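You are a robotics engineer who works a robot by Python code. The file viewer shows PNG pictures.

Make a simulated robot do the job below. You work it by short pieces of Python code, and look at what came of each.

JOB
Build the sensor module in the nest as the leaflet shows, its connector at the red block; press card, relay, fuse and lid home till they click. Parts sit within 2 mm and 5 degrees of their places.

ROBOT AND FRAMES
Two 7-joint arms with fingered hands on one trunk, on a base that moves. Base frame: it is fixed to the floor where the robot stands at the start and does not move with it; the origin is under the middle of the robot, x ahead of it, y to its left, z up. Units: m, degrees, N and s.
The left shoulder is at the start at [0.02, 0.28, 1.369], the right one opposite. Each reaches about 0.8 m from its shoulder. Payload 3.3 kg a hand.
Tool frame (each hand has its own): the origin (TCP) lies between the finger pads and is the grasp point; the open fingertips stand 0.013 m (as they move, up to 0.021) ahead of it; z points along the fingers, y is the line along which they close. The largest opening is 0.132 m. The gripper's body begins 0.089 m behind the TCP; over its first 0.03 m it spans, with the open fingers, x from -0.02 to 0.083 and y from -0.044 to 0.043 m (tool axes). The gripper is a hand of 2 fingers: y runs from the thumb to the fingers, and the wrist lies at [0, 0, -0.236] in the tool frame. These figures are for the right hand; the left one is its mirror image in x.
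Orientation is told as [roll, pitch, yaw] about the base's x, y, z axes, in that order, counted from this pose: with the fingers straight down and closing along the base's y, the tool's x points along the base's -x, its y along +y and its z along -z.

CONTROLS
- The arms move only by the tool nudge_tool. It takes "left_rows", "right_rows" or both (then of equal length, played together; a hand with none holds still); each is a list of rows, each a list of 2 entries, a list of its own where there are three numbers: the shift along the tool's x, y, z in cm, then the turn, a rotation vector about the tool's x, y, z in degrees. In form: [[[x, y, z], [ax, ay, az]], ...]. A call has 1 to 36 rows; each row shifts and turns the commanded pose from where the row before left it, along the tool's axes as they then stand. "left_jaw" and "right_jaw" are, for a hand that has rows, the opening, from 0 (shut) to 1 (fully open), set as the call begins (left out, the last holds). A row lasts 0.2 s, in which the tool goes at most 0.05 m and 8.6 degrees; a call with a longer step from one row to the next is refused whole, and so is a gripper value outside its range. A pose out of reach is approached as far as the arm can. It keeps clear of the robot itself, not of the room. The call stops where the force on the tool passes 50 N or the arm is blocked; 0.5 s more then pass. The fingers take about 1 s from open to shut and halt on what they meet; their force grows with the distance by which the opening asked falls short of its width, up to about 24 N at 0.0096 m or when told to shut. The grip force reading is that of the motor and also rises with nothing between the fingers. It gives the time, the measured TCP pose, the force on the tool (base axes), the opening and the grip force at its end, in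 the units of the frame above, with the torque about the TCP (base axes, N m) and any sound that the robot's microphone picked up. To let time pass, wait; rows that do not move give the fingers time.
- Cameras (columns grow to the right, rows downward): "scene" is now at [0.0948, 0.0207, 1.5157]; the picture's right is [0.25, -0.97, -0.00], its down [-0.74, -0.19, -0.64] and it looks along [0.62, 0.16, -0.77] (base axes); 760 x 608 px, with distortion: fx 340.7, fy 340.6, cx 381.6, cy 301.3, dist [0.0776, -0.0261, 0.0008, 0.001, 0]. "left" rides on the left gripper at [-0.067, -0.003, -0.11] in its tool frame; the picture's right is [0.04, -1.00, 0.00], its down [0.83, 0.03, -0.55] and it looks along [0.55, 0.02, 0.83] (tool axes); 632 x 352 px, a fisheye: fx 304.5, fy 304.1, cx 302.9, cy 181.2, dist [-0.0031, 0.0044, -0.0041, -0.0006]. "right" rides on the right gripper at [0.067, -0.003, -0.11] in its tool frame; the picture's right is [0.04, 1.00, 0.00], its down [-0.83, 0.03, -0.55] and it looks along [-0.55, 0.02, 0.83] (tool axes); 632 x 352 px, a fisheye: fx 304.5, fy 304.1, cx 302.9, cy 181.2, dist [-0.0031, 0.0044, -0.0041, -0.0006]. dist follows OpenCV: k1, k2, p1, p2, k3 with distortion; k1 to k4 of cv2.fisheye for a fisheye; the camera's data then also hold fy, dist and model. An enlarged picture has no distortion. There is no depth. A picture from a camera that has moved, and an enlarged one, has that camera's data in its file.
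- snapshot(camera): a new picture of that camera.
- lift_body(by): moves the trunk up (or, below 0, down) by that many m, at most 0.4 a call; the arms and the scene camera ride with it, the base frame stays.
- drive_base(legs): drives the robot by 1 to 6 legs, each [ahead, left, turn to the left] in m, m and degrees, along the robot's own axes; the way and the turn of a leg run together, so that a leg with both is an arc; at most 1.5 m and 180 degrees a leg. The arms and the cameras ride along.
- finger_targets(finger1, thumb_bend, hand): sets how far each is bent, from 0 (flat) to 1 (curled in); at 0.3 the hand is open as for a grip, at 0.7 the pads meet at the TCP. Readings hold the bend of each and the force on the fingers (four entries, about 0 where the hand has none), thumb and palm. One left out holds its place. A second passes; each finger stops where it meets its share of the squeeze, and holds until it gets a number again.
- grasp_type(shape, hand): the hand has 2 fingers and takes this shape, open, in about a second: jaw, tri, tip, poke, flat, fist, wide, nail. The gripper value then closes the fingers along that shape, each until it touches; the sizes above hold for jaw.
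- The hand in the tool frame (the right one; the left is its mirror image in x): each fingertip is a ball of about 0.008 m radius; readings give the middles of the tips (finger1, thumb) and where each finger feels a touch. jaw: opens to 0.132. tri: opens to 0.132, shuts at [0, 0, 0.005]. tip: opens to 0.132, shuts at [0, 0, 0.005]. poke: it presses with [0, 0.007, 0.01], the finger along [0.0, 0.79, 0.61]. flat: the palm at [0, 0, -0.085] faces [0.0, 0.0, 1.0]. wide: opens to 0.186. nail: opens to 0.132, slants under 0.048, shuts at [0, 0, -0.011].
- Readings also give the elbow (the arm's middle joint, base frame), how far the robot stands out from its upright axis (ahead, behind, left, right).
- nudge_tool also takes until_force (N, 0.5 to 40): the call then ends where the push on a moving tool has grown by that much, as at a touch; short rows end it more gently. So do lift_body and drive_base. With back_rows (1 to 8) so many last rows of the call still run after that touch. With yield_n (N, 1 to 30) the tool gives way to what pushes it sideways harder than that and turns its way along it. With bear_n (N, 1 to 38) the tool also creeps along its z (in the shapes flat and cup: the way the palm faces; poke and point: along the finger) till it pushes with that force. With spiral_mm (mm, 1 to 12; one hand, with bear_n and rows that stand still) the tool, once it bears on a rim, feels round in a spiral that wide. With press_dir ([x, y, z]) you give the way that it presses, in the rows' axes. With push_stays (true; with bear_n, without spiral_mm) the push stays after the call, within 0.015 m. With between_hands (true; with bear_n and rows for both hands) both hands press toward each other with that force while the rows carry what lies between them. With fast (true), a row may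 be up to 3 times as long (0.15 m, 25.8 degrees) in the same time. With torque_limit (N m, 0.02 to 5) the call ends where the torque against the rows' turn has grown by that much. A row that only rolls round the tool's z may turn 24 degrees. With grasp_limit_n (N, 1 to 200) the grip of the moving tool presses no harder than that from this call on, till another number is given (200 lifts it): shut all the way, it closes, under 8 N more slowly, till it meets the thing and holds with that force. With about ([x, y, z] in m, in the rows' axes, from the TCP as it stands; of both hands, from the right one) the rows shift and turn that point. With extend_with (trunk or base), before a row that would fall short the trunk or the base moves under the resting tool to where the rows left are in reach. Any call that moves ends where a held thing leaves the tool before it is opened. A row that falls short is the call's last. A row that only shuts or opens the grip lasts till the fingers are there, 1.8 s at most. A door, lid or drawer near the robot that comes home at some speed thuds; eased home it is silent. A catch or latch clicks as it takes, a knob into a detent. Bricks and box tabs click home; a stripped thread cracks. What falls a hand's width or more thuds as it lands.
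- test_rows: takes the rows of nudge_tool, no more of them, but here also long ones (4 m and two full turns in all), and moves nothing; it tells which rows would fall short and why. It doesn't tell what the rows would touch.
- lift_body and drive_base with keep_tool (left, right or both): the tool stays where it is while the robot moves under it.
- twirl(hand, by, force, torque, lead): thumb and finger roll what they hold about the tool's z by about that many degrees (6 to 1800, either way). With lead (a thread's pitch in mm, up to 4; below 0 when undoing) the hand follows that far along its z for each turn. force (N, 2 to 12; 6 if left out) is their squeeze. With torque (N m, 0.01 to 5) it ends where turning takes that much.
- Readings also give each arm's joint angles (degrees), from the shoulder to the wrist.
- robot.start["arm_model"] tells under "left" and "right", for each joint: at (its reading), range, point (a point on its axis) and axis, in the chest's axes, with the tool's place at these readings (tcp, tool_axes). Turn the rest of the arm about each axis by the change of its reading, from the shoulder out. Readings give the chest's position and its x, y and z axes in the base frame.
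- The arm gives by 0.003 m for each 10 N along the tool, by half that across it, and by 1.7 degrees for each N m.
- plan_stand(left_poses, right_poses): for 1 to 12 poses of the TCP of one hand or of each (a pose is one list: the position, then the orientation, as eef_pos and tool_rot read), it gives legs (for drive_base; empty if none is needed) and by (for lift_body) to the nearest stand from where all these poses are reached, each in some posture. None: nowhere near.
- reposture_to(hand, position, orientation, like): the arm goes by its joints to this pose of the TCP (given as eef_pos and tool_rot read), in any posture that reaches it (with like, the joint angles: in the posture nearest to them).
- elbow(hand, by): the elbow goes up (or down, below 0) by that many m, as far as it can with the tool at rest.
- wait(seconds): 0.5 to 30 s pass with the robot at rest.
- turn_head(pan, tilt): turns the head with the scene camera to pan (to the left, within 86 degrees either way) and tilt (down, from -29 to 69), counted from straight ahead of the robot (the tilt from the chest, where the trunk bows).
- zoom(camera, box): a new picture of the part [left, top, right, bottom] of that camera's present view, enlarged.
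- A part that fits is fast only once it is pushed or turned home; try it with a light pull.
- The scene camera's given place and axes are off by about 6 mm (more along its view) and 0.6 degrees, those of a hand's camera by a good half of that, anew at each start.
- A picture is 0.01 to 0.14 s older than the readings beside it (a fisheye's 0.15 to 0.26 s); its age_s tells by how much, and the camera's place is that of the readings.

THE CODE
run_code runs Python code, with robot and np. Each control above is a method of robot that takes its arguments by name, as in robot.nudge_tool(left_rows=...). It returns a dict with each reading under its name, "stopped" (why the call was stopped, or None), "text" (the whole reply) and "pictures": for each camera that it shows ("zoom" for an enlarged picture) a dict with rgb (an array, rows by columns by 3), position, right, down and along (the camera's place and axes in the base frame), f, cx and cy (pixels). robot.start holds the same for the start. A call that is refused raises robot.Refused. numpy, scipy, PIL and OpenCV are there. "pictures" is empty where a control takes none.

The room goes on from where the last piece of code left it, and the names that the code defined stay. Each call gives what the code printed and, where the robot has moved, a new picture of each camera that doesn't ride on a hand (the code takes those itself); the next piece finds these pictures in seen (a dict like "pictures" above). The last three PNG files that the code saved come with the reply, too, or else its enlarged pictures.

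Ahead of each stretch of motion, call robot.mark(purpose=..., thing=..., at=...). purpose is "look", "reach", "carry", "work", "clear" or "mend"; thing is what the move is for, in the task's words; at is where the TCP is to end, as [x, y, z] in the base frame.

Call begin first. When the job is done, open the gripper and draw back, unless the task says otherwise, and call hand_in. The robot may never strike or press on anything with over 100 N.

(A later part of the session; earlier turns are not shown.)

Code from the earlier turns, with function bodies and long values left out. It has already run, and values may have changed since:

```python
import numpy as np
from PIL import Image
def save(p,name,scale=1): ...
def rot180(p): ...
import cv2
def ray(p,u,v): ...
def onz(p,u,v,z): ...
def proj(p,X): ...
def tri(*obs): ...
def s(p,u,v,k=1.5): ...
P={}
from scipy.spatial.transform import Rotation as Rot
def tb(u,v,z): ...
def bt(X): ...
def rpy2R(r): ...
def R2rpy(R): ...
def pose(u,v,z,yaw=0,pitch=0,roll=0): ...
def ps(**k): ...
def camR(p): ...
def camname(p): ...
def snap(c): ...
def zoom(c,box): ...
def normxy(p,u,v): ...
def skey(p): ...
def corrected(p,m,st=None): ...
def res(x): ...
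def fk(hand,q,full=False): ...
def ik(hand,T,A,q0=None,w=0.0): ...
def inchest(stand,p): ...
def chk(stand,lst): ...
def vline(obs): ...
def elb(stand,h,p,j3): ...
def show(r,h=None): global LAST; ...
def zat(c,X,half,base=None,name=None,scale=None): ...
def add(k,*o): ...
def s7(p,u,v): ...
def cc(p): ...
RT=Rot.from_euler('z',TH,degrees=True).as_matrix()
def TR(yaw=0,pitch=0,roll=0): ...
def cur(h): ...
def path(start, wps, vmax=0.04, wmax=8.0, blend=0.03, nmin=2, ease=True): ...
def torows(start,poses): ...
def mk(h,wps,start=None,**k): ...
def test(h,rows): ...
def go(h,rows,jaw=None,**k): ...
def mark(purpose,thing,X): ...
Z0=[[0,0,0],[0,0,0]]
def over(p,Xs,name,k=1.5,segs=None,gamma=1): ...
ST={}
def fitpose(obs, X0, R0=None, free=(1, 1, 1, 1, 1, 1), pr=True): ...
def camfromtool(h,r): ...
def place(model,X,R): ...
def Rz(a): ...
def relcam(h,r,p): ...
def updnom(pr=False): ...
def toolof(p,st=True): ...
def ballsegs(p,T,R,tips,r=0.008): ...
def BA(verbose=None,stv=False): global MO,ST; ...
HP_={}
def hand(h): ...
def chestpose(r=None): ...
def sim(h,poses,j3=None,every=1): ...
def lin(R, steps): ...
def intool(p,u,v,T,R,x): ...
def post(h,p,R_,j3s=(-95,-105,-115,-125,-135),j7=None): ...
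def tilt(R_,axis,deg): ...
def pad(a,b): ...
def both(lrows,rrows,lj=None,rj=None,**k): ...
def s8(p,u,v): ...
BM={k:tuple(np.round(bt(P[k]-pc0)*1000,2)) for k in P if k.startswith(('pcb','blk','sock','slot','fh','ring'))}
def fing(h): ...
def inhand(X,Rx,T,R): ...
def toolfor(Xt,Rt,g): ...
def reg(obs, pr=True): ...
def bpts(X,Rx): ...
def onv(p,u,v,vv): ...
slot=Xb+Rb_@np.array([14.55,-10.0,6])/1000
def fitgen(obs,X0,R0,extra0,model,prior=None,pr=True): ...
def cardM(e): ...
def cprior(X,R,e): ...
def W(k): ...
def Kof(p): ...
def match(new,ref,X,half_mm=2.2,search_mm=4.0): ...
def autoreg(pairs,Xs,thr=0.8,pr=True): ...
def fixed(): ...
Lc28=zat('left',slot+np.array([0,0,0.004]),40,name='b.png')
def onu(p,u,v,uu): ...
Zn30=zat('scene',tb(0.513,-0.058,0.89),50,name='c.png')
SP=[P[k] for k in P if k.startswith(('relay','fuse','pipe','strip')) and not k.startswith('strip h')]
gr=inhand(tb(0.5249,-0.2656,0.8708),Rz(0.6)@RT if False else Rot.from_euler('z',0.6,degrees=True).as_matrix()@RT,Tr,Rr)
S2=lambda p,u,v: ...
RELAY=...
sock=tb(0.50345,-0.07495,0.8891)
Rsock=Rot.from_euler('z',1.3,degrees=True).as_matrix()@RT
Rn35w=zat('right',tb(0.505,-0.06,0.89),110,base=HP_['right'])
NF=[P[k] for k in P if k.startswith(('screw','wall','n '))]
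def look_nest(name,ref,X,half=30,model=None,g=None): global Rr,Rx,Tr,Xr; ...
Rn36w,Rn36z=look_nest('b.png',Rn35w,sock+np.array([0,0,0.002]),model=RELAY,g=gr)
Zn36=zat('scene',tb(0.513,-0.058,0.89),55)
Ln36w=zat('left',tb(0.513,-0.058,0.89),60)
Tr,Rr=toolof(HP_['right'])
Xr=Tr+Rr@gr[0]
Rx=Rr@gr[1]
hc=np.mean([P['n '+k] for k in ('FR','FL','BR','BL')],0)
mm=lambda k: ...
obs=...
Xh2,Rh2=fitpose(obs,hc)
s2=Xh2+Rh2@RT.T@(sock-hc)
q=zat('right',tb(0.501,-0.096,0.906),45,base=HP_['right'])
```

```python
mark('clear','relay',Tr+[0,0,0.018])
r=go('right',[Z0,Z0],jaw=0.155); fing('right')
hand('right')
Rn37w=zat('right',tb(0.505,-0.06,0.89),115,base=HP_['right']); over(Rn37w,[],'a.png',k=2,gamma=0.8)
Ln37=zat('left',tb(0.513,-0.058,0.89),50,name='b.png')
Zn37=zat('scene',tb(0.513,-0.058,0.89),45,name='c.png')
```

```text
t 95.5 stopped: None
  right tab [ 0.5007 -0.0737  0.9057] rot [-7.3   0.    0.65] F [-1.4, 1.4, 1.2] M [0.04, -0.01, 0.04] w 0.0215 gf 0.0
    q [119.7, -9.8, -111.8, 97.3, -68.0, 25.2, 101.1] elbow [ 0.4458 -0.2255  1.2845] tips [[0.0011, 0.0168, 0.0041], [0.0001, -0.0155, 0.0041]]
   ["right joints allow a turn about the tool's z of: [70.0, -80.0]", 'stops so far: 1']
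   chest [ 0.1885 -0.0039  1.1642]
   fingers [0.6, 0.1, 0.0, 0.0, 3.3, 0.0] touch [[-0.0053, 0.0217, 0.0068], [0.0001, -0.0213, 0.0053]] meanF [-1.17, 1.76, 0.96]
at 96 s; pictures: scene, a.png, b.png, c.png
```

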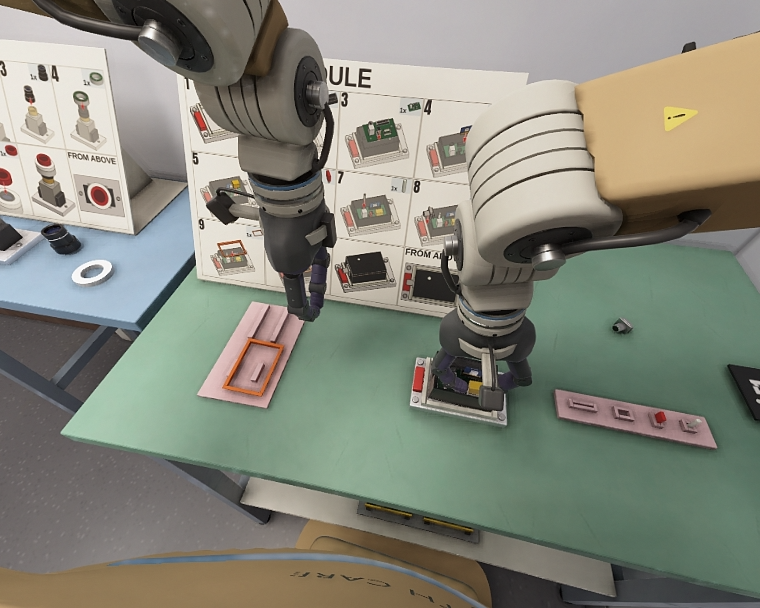

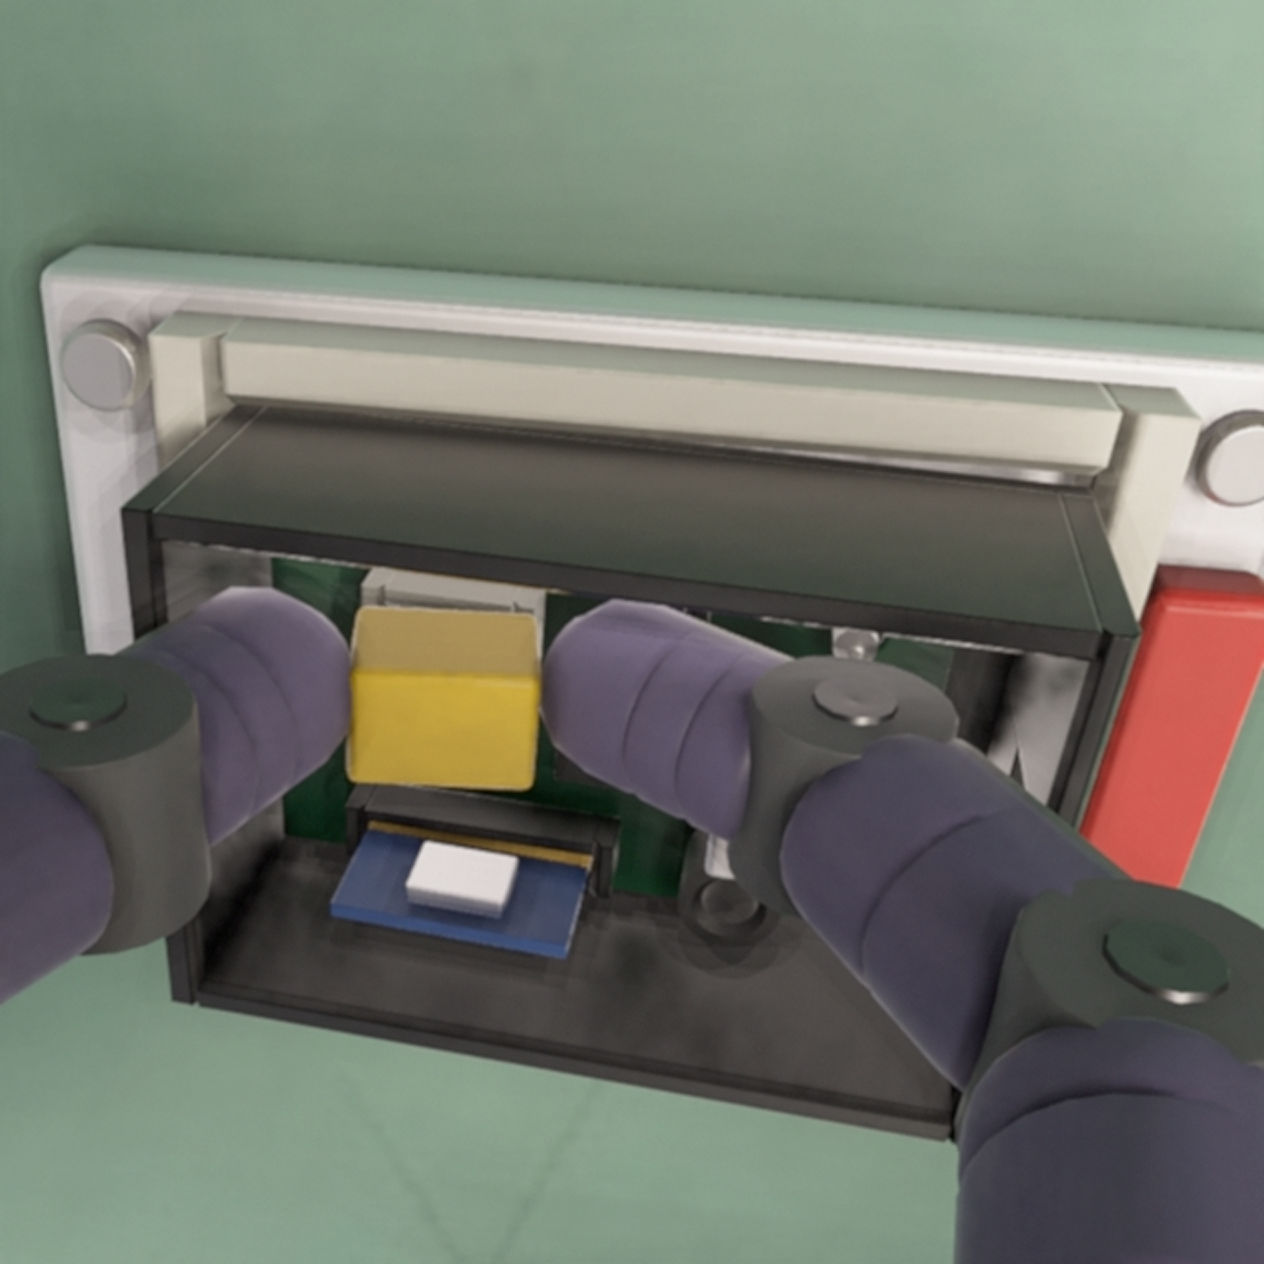

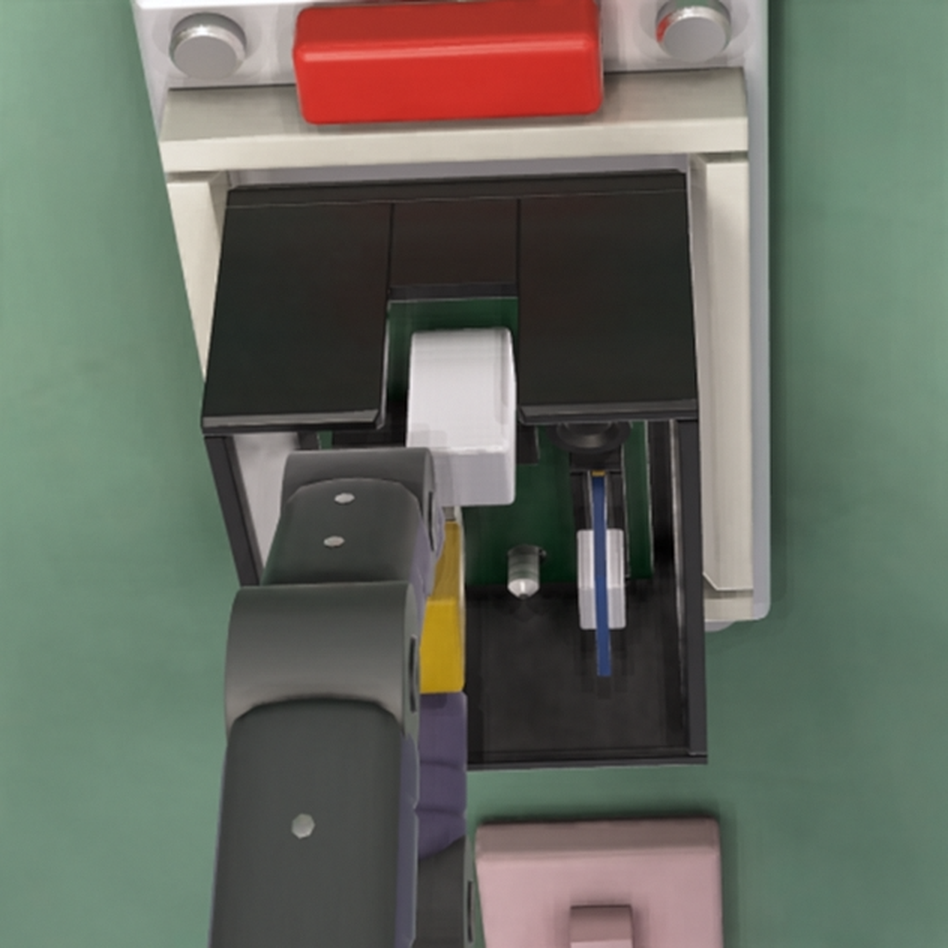

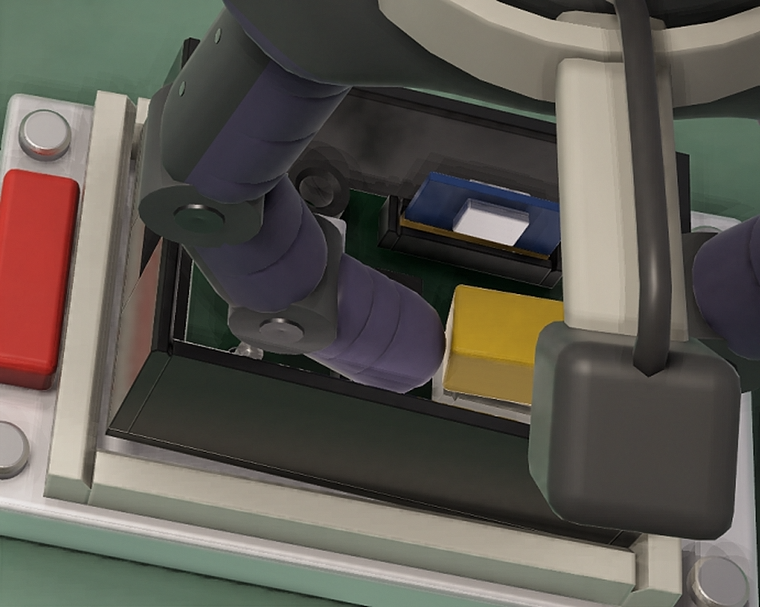

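```python
r=go('right',lin(Rr,[[0,0,0.8],[0,0,1.2],[0,0,1.3],[0,0,1.4],[0,0,1.5],[0,0,1.6],[0,0,1.6],[0,0,1.2]])+[Z0]); fing('right')
hand('right')
Rn38w=zat('right',tb(0.505,-0.06,0.89),115,base=HP_['right']); over(Rn38w,[],'a.png',k=2,gamma=0.8)
Ln38=zat('left',tb(0.513,-0.058,0.89),50,name='b.png')
Zn38=zat('scene',tb(0.513,-0.058,0.89),45,name='c.png')
```

```text
t 97.8 stopped: None
  right tab [ 0.4997 -0.0741  0.9169] rot [-7.3   0.    0.65] F [0.1, -0.7, -0.3] M [0.0, -0.02, -0.02] w 0.0204 gf 0.0
    q [121.0, -9.4, -110.7, 97.5, -68.8, 26.5, 100.9] elbow [ 0.4458 -0.2297  1.2928] tips [[0.0003, 0.0182, 0.0053], [0.0005, -0.0185, 0.0041]]
   ["right joints allow a turn about the tool's z of: [70.0, -90.0]", 'stops so far: 1']
   chest [ 0.1887 -0.0042  1.1642]
   fingers [0.0, 0.0, 0.1, 0.1, 0.0, 0.0] touch None meanF None
at 98 s; pictures: scene, a.png, b.png, c.png
```

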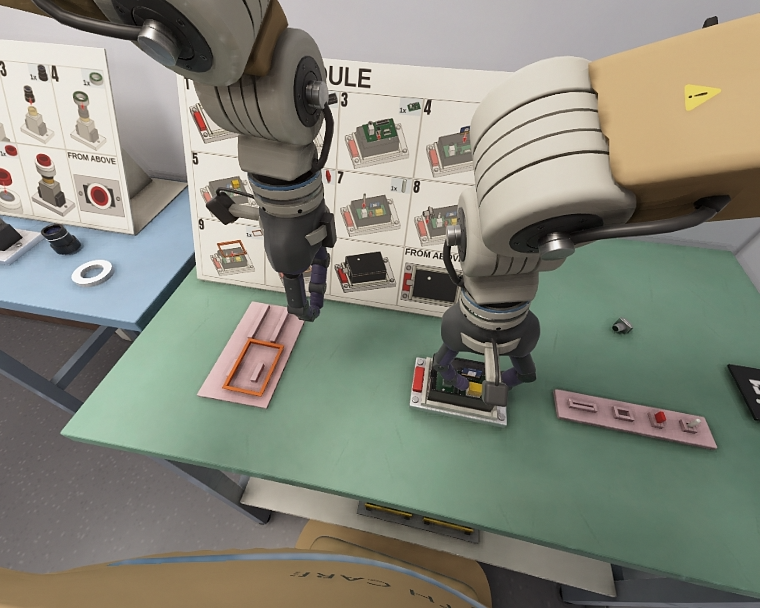

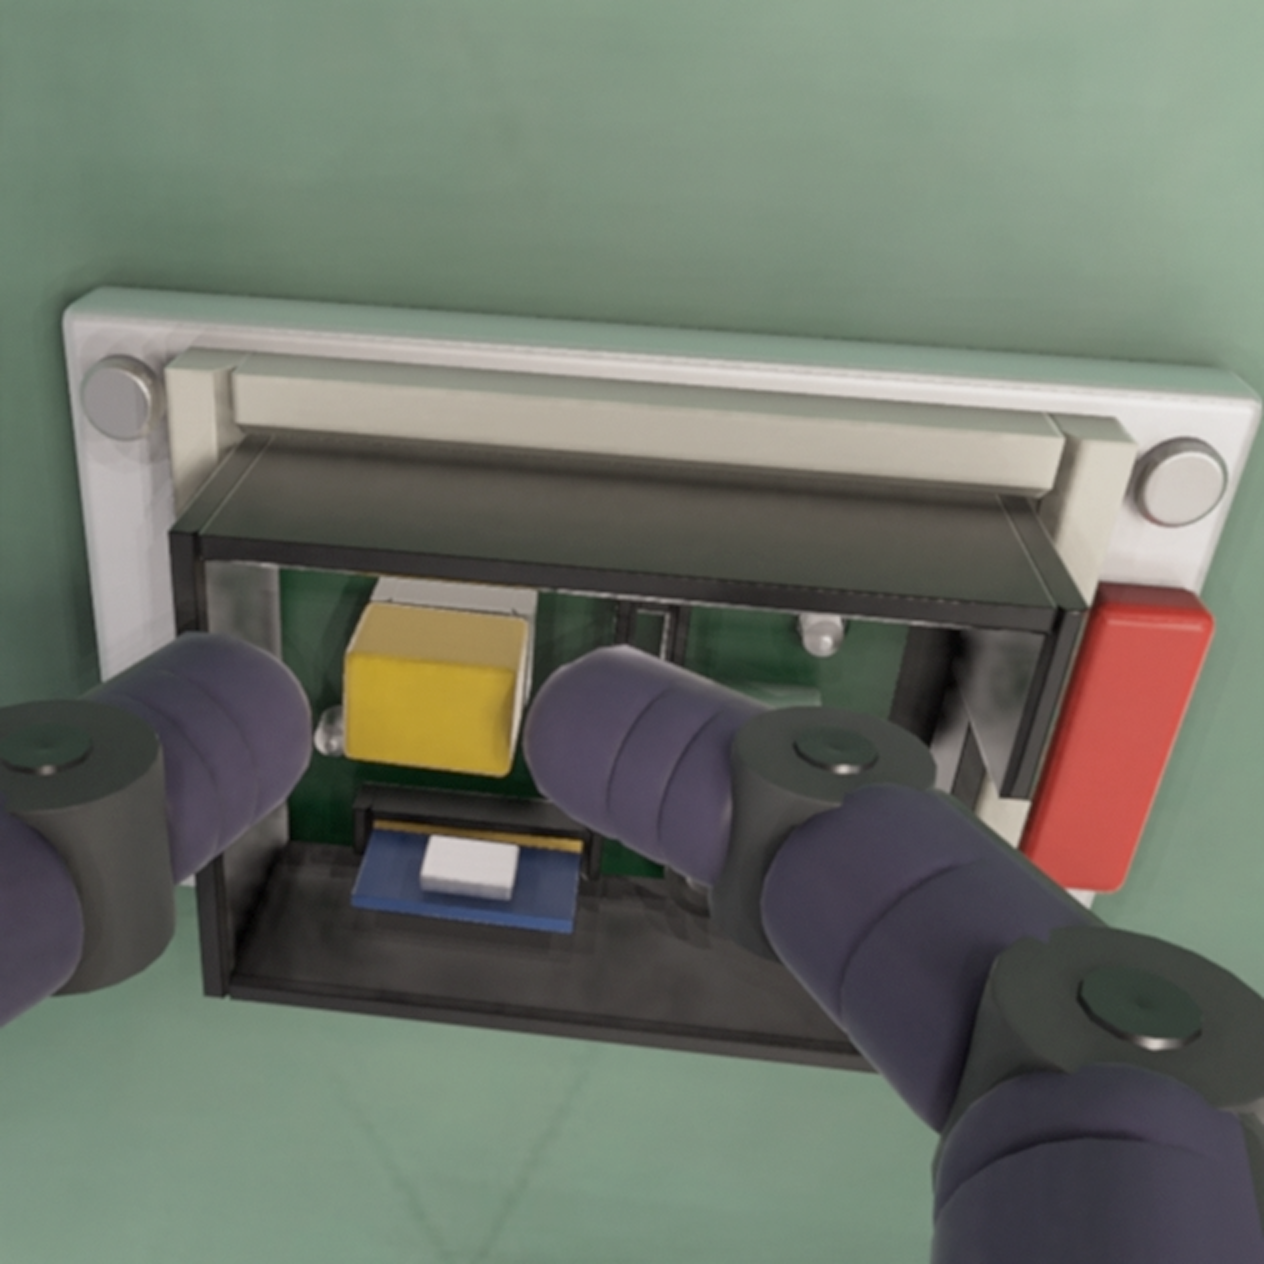

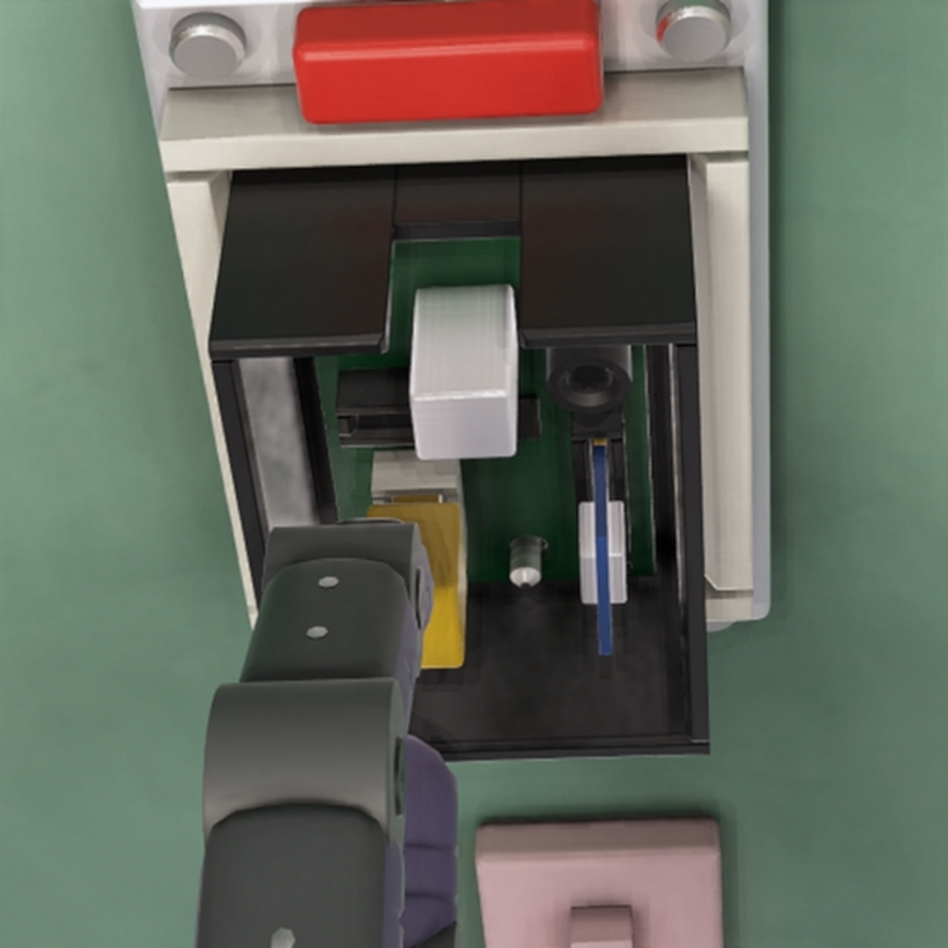

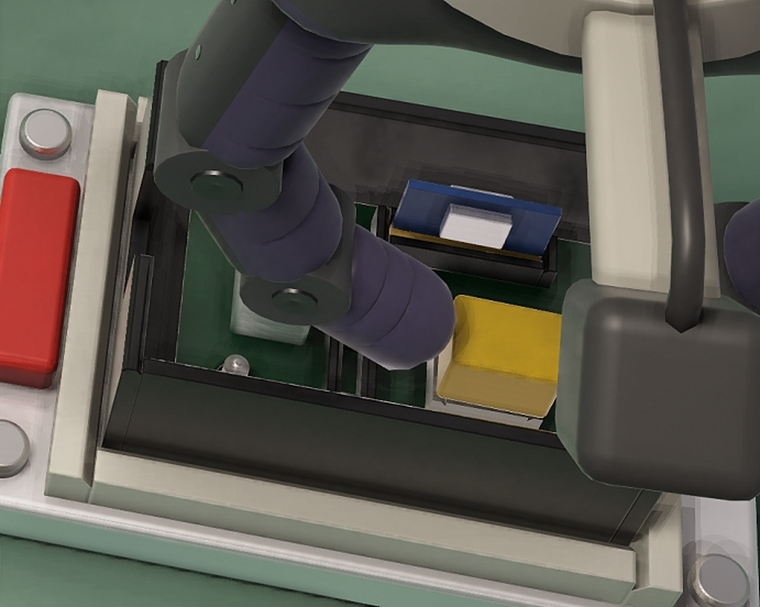

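```python
NFX=[P[k] for k in P if k.startswith(('screw','wall'))]
reg([('screwFR',*S2(Rn38w,114,399)),('screwFL',*S2(Rn38w,1182,486)),('wallFR',*S2(Rn38w,165,366)),('wallFL',*S2(Rn38w,1135,441))])
Tr,Rr=toolof(HP_['right']); print('tool',bt(Tr)*1000, Rot.from_matrix(RT.T@Rr).as_euler('xyz',degrees=True))
autoreg((Zn38,Zn30),NFX); autoreg((Ln38,Ln36w),NFX)
obs=[(mm('n FR'),*S2(Rn38w,171,530)),(mm('n FL'),*S2(Rn38w,1089,609)),(mm('n BR'),*S2(Rn38w,204,995)),(mm('n FL'),*s(Ln38,209,343)),(mm('n BL'),*s(Ln38,695,326)),(mm('n BR'),*s(Ln38,711,754)),(mm('n pin1'),*S2(Rn38w,822,637))]
Xh2,Rh2=fitpose(obs,hc); print(bt(hc)*1000)
Rn38z=zat('right',sock+[0,0,0.008],30,base=HP_['right'])
over(Rn38z,[W(k) for k in BM],'a.png',segs=place(RELAY,sock-[0,0,0.0043],Rsock),gamma=0.8)
Zn38z=zat('scene',sock+[0,0,0.008],18); over(Zn38z,[W(k) for k in BM],'b.png',k=1.2,segs=place(RELAY,sock-[0,0,0.0043],Rsock))
Ln38z=zat('left',sock+[0,0,0.008],18); over(Ln38z,[W(k) for k in BM],'c.png',segs=place(RELAY,sock-[0,0,0.0043],Rsock))
```

```text
reg right [-0.06  0.55 -0.09] [0.2 0.1 0. ] res [0.09 0.01 0.08 0.01]
tool [500.4141 -73.9133 918.0192] [-172.5208   -0.1136 -179.3494]
autoreg: too few 3
autoreg left 6 pts rms 0.126 [ 0.04 -0.29 -0.08] [ 0.3 -0.1 -0.8]
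pose tab [512.8 -58.4 907.2] rpy [ 0.06 -0.61  0.13] res [0.84 0.3  0.52 0.36 0.14 0.57 0.71]
[512.7122 -58.2372 905.7843]
at 98 s; pictures: a.png, b.png, c.png
```

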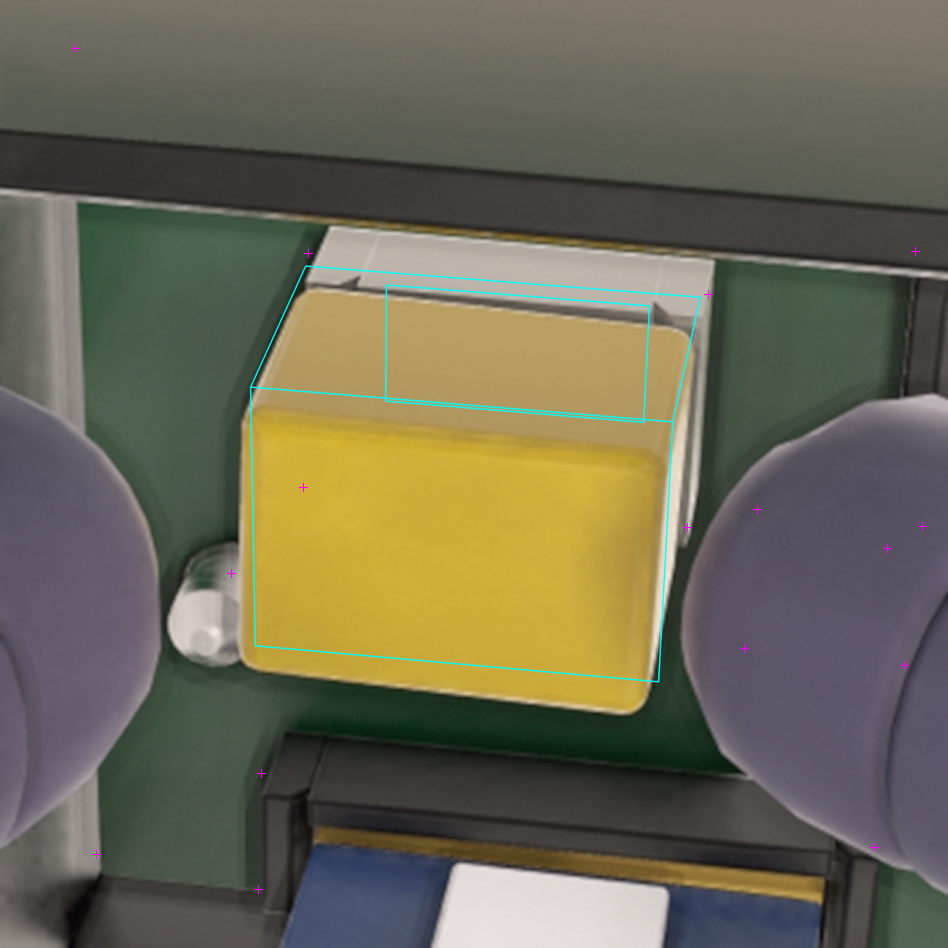

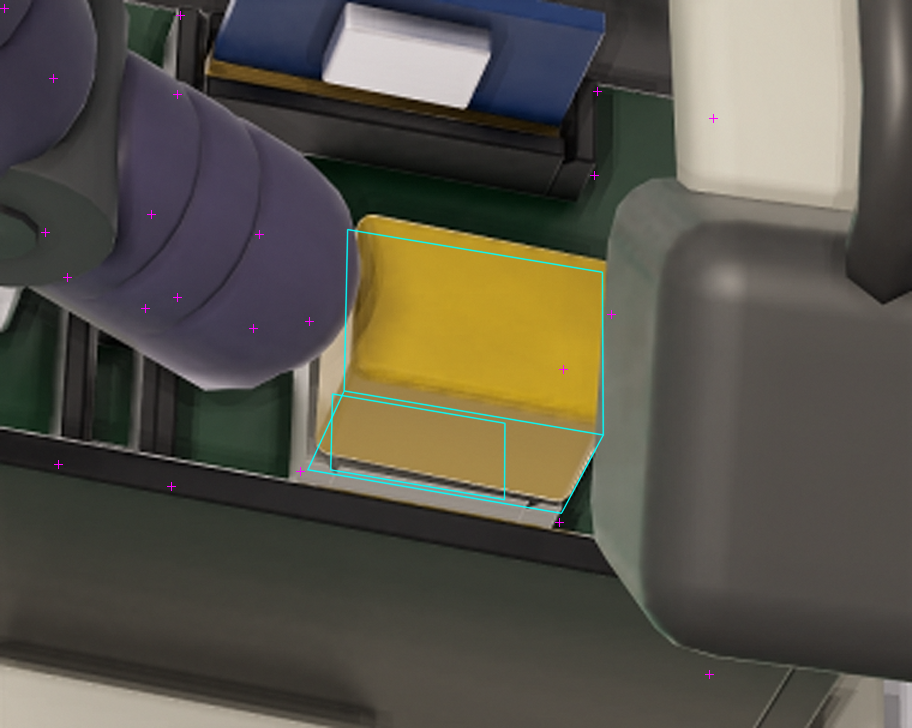

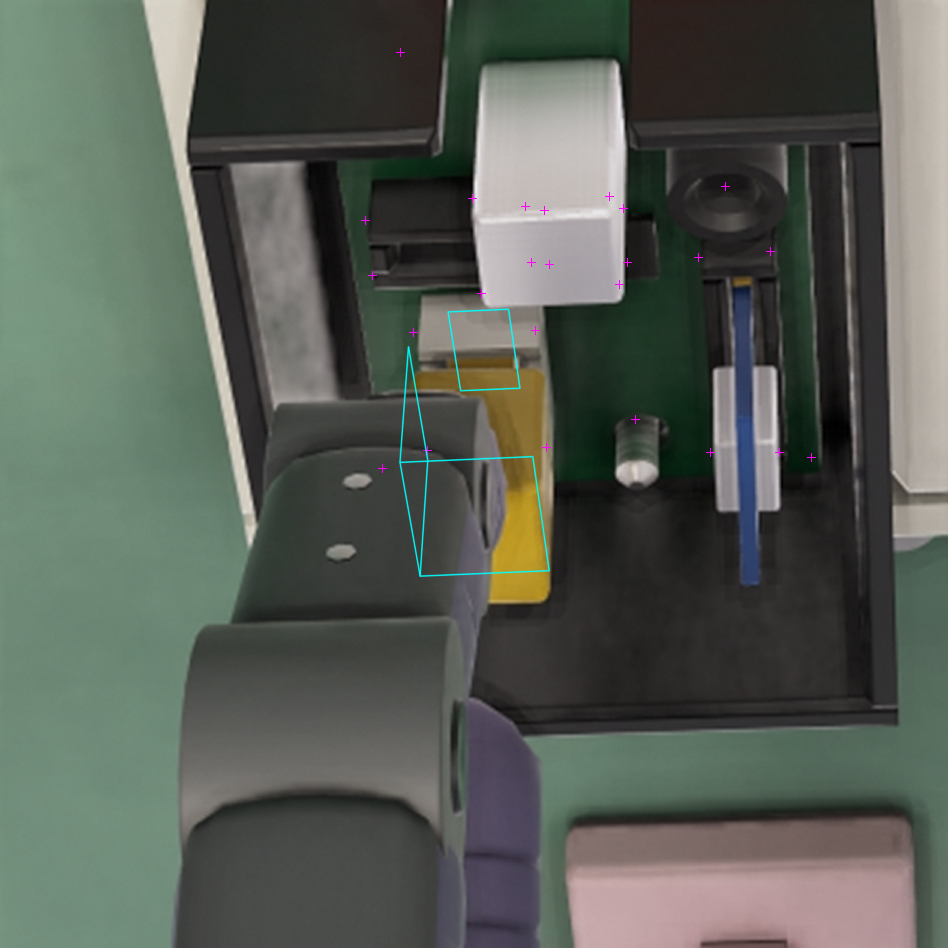

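```python
Lx=zat('left',slot+np.array([0,0,0.004]),40)
autoreg((Lc28,Ln36w),NFX,thr=0.7)
a=Lc28['rgb'].astype(float); b=Lx['rgb'].astype(float)
print(Lx['cx'],Lc28['cx'],Lx['cy'],Lc28['cy'])
Image.fromarray(np.hstack([Lc28['rgb'],Lx['rgb']])).save('a.png')
def shift(a,b,u,v,h=14,sr=25):
    A=cv2.cvtColor(a,cv2.COLOR_RGB2GRAY).astype(np.float32); B=cv2.cvtColor(b,cv2.COLOR_RGB2GRAY).astype(np.float32)
    t=A[v-h:v+h+1,u-h:u+h+1]; y0=max(v-h-sr,0); x0=max(u-h-sr,0); c=cv2.matchTemplate(B[y0:v+h+sr+1,x0:u+h+sr+1],t,cv2.TM_CCOEFF_NORMED); j,i=np.unravel_index(c.argmax(),c.shape); return x0+i+h-u,y0+j+h-v,round(float(c.max()),2)
for n,(u,v) in dict(nestBR=(420,354),nestcorner=(455,375),rimBL=(393,140),notchF=(133,152),notchB=(250,143),rimBR=(403,487),blk=(238,105),notchbot=(246,60),pin=(253,335)).items(): print(n,shift(Lc28['rgb'],Lx['rgb'],u,v))
```

```text
autoreg: too few 2
286.9 287.3 -476.7 -475.8
nestBR (np.int64(0), np.int64(0), 0.98)
nestcorner (np.int64(0), np.int64(0), 1.0)
rimBL (np.int64(3), np.int64(1), 0.99)
notchF (np.int64(4), np.int64(1), 0.93)
notchB (np.int64(7), np.int64(0), 0.97)
rimBR (np.int64(3), np.int64(0), 0.98)
blk (np.int64(8), np.int64(1), 0.99)
notchbot (np.int64(4), np.int64(2), 0.93)
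pin (np.int64(-2), np.int64(4), 0.72)
at 98 s; pictures: a.png
```

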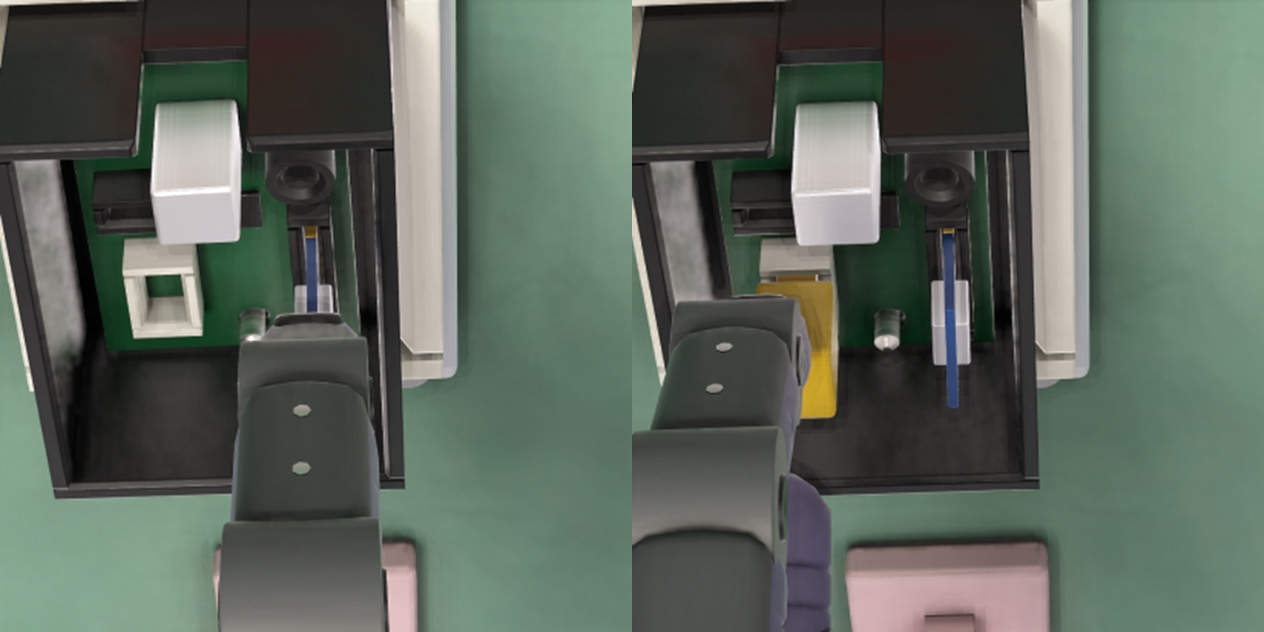

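```python
rt=np.mean([onz(cc(Rn38z),*s(Rn38z,u,v)[1:],0.9035) for u,v in [(244,410),(668,452),(650,717),(242,668)]],0); print(bt(rt)*1000)
tgt=rt+[0,0,0.0205]
rows=mk('right',[(tgt,TR(0.8))],start=(Tr,Rr),vmax=0.006,wmax=4)
mark('work','relay',rt+[0,0,0.010])
r=go('right',rows)
rows=lin(TR(0.8),[[0,0,-0.8],[0,0,-2.0],[0,0,-2.5]]+[[0,0,-1.5]]*10)
r=go('right',rows,jaw=0,until_force=16,grasp_limit_n=20); fing('right')
hand('right')
Rn39w=zat('right',tb(0.505,-0.06,0.89),115,base=HP_['right']); over(Rn39w,[],'a.png',k=2,gamma=0.8)
Ln39=zat('left',tb(0.513,-0.058,0.89),50,name='b.png')
Zn39=zat('scene',tb(0.513,-0.058,0.89),45,name='c.png')
```

```text
[504.0485 -75.047  903.5   ]
t 99.1 stopped: None
  right tab [ 0.5023 -0.0744  0.9225] rot [ 0.   -0.2   0.65] F [0.4, 0.7, -0.7] M [-0.01, 0.01, 0.0] w 0.021 gf 0.0
    q [119.9, -1.0, -108.3, 103.6, -65.2, 22.3, 101.3] elbow [ 0.4511 -0.2706  1.2918] tips [[-0.0001, 0.0189, 0.0054], [0.0005, -0.0185, 0.0041]]
   ["right joints allow a turn about the tool's z of: [70.0, -280.0]", 'stops so far: 1']
   chest [ 0.1887 -0.0045  1.1642]
t 102.4 stopped: stopped in row 11 (right hand): the force on the tool changed by as much as was asked; the commanded pose now lies on the row's line, as far along as the tool got
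  right tab [ 0.5049 -0.0762  0.9141] rot [ 0.   -0.3   0.65] F [0.8, -0.5, 3.2] M [0.02, -0.01, -0.01] w 0.0 gf 20.5
    q [118.6, -1.2, -108.9, 103.2, -65.1, 21.1, 101.0] elbow [ 0.4552 -0.2704  1.2856] tips [[0.0002, 0.0052, 0.0052], [0.0001, -0.0049, 0.0042]]
   ["right joints allow a turn about the tool's z of: [70.0, -260.0]", 'heard: snap', 'stops so far: 1', "stopped in row 11 (right hand): the force on the tool changed by as much as was asked; the commanded pose now lies on the row's line, as far along as the tool got"]
   chest [ 0.1886 -0.0045  1.1641]
   fingers [0.0, 0.0, 0.0, 0.0, 0.1, 0.0] touch None meanF None
at 102 s; pictures: scene, a.png, b.png, c.png
```

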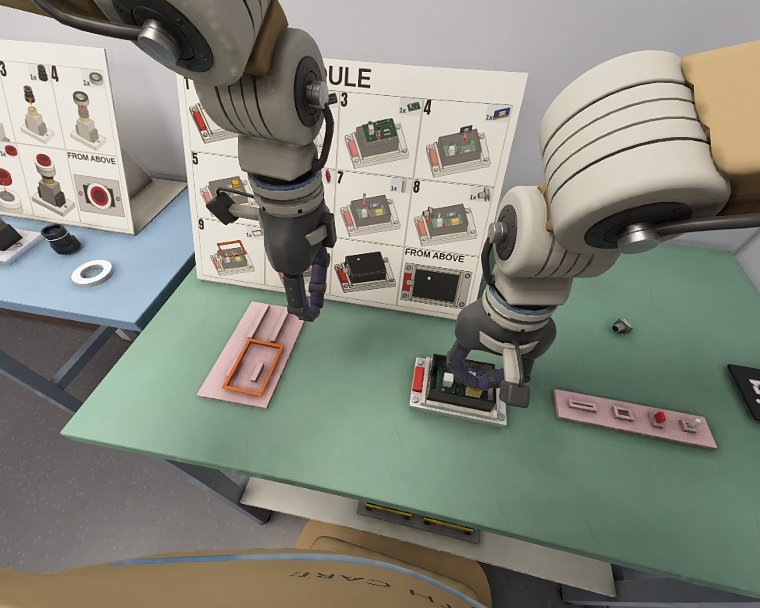

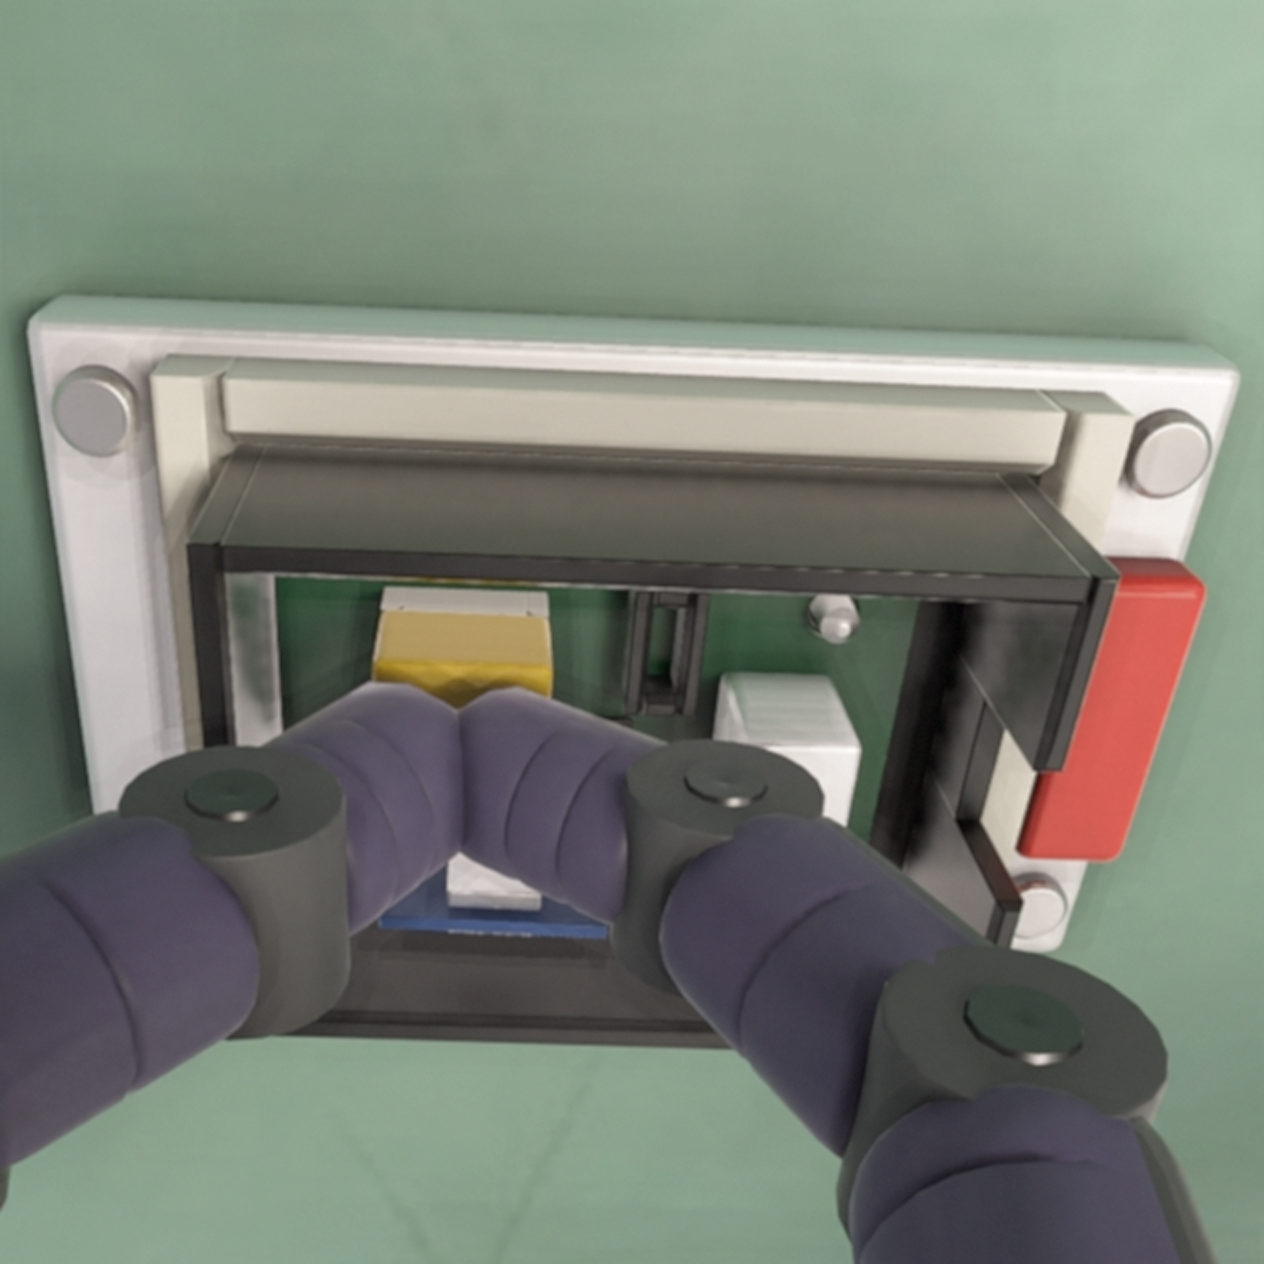

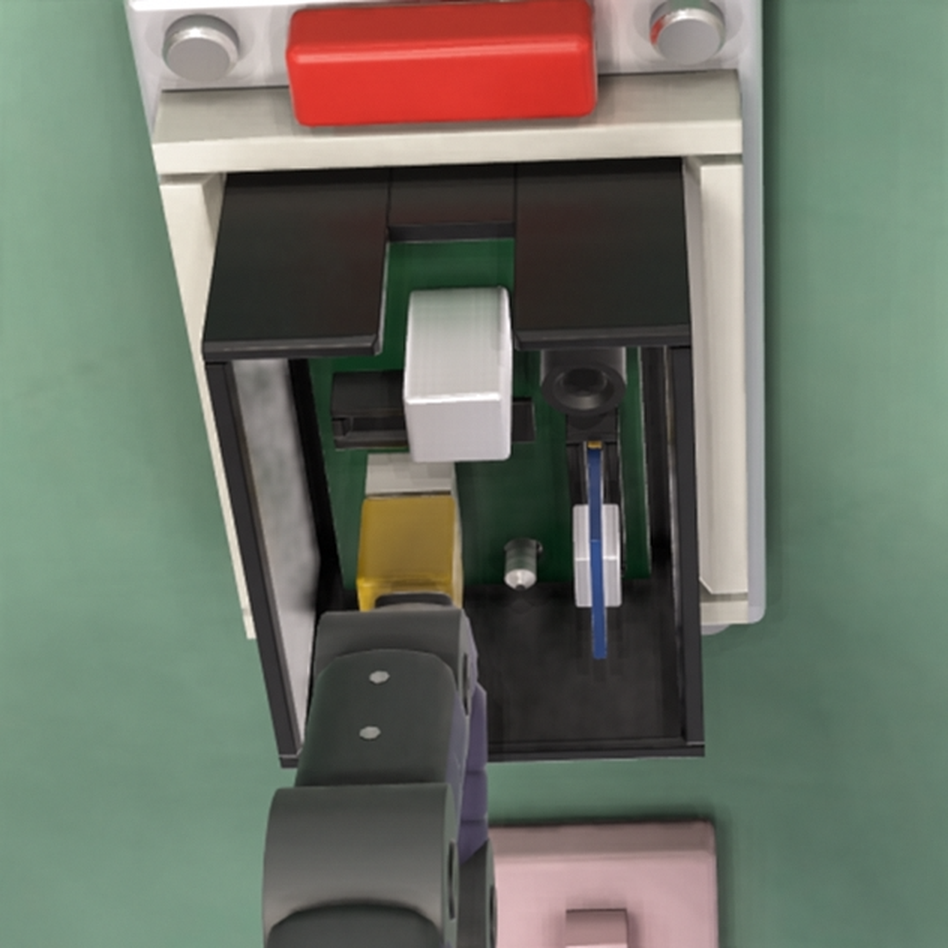

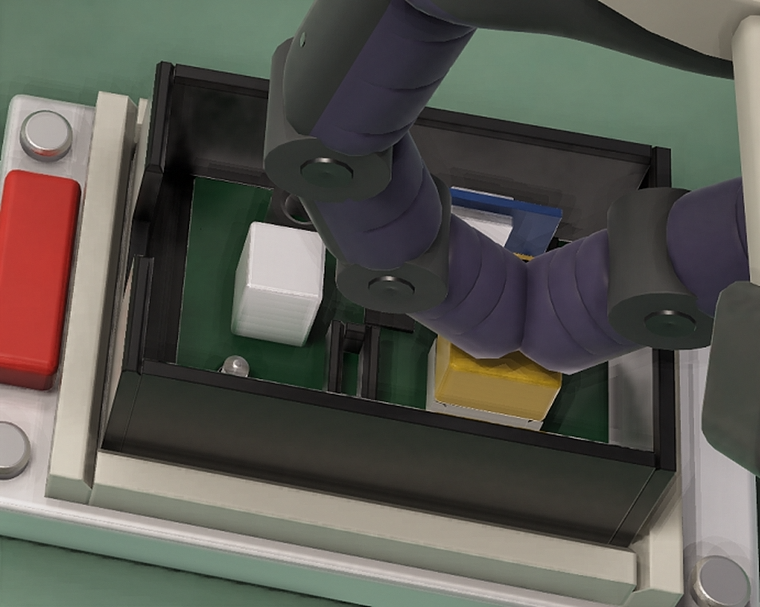

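```python
reg([('screwFR',*S2(Rn39w,91,416)),('screwFL',*S2(Rn39w,1171,457)),('wallFR',*S2(Rn39w,152,373)),('wallFL',*S2(Rn39w,1131,415))])
Tr,Rr=toolof(HP_['right']); print('tool',bt(Tr)*1000, Rot.from_matrix(RT.T@Rr).as_euler('xyz',degrees=True))
Rn39f=zat('right',W('fh FL')*0.5+W('fh BR')*0.5,22,base=HP_['right']); over(Rn39f,[W(k) for k in BM],'b.png',gamma=0.6)
print([np.round(bt(P[k])*1000,1) for k in ('fuse F','fuse B','fuse FLb')])
Rg=tilt(TR(0.5),[1,0,0],-5)
tgt=tb(0.5224,-0.3030,0.9125)
wps=[(tb(0.506,-0.080,0.940),TR(0.5)),(tb(0.522,-0.292,0.938),Rg),(tgt,Rg)]
rows=mk('right',wps,start=(Tr,Rr),vmax=0.036,blend=0.02)+[Z0]
test('right',rows)
mark('reach','fuse',tb(0.5224,-0.3032,0.8935))
r=go('right',rows,jaw=0.095,grasp_limit_n=4); fing('right')
Tr,Rr=hand('right')
fuse0=(P['fuse F']+P['fuse B'])/2
Rs40=zat('right',fuse0+np.array([0,0,-0.005]),60,base=HP_['right'])
over(Rs40,SP,'a.png',segs=ballsegs(Rs40,Tr,Rr,LAST['right_fingertips']))
Zn40=zat('scene',tb(0.513,-0.058,0.89),45,name='c.png')
```

```text
reg right [ 0.25 -0.85  1.05] [-0.2 -0.2  0.2] res [0.21 0.08 0.3  0.15]
tool [505.2241 -75.0505 915.5023] [ 179.9295    0.2939 -179.3716]
[array([ 519.7, -303.2,  887.5]), array([ 530.8, -303.7,  886.9]), array([ 520.1, -301.7,  875.8])]
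test 12 rows: every row is in reach
right fingertips at the last pose, as now bent (base frame): [[0.595, -0.088, 0.906], [0.599, -0.097, 0.908]]
t 105.7 stopped: None
  right tab [ 0.5204 -0.3041  0.9118] rot [-5.1   0.2   0.75] F [-0.5, 0.4, -0.2] M [0.0, 0.01, 0.0] w 0.0123 gf 0.1
    q [123.8, 32.4, -123.2, 116.9, -70.0, 15.8, 75.1] elbow [ 0.4072 -0.4349  1.2893] tips [[0.0003, 0.0137, 0.0044], [0.0004, -0.0139, 0.0044]]
   ["right joints allow a turn about the tool's z of: [100.0, -250.0]", 'stops so far: 1']
   chest [ 0.1879 -0.0065  1.1654]
   fingers [0.0, 0.0, 0.1, 0.0, 0.0, 0.1] touch None meanF None
at 106 s; pictures: scene, b.png, a.png, c.png
```

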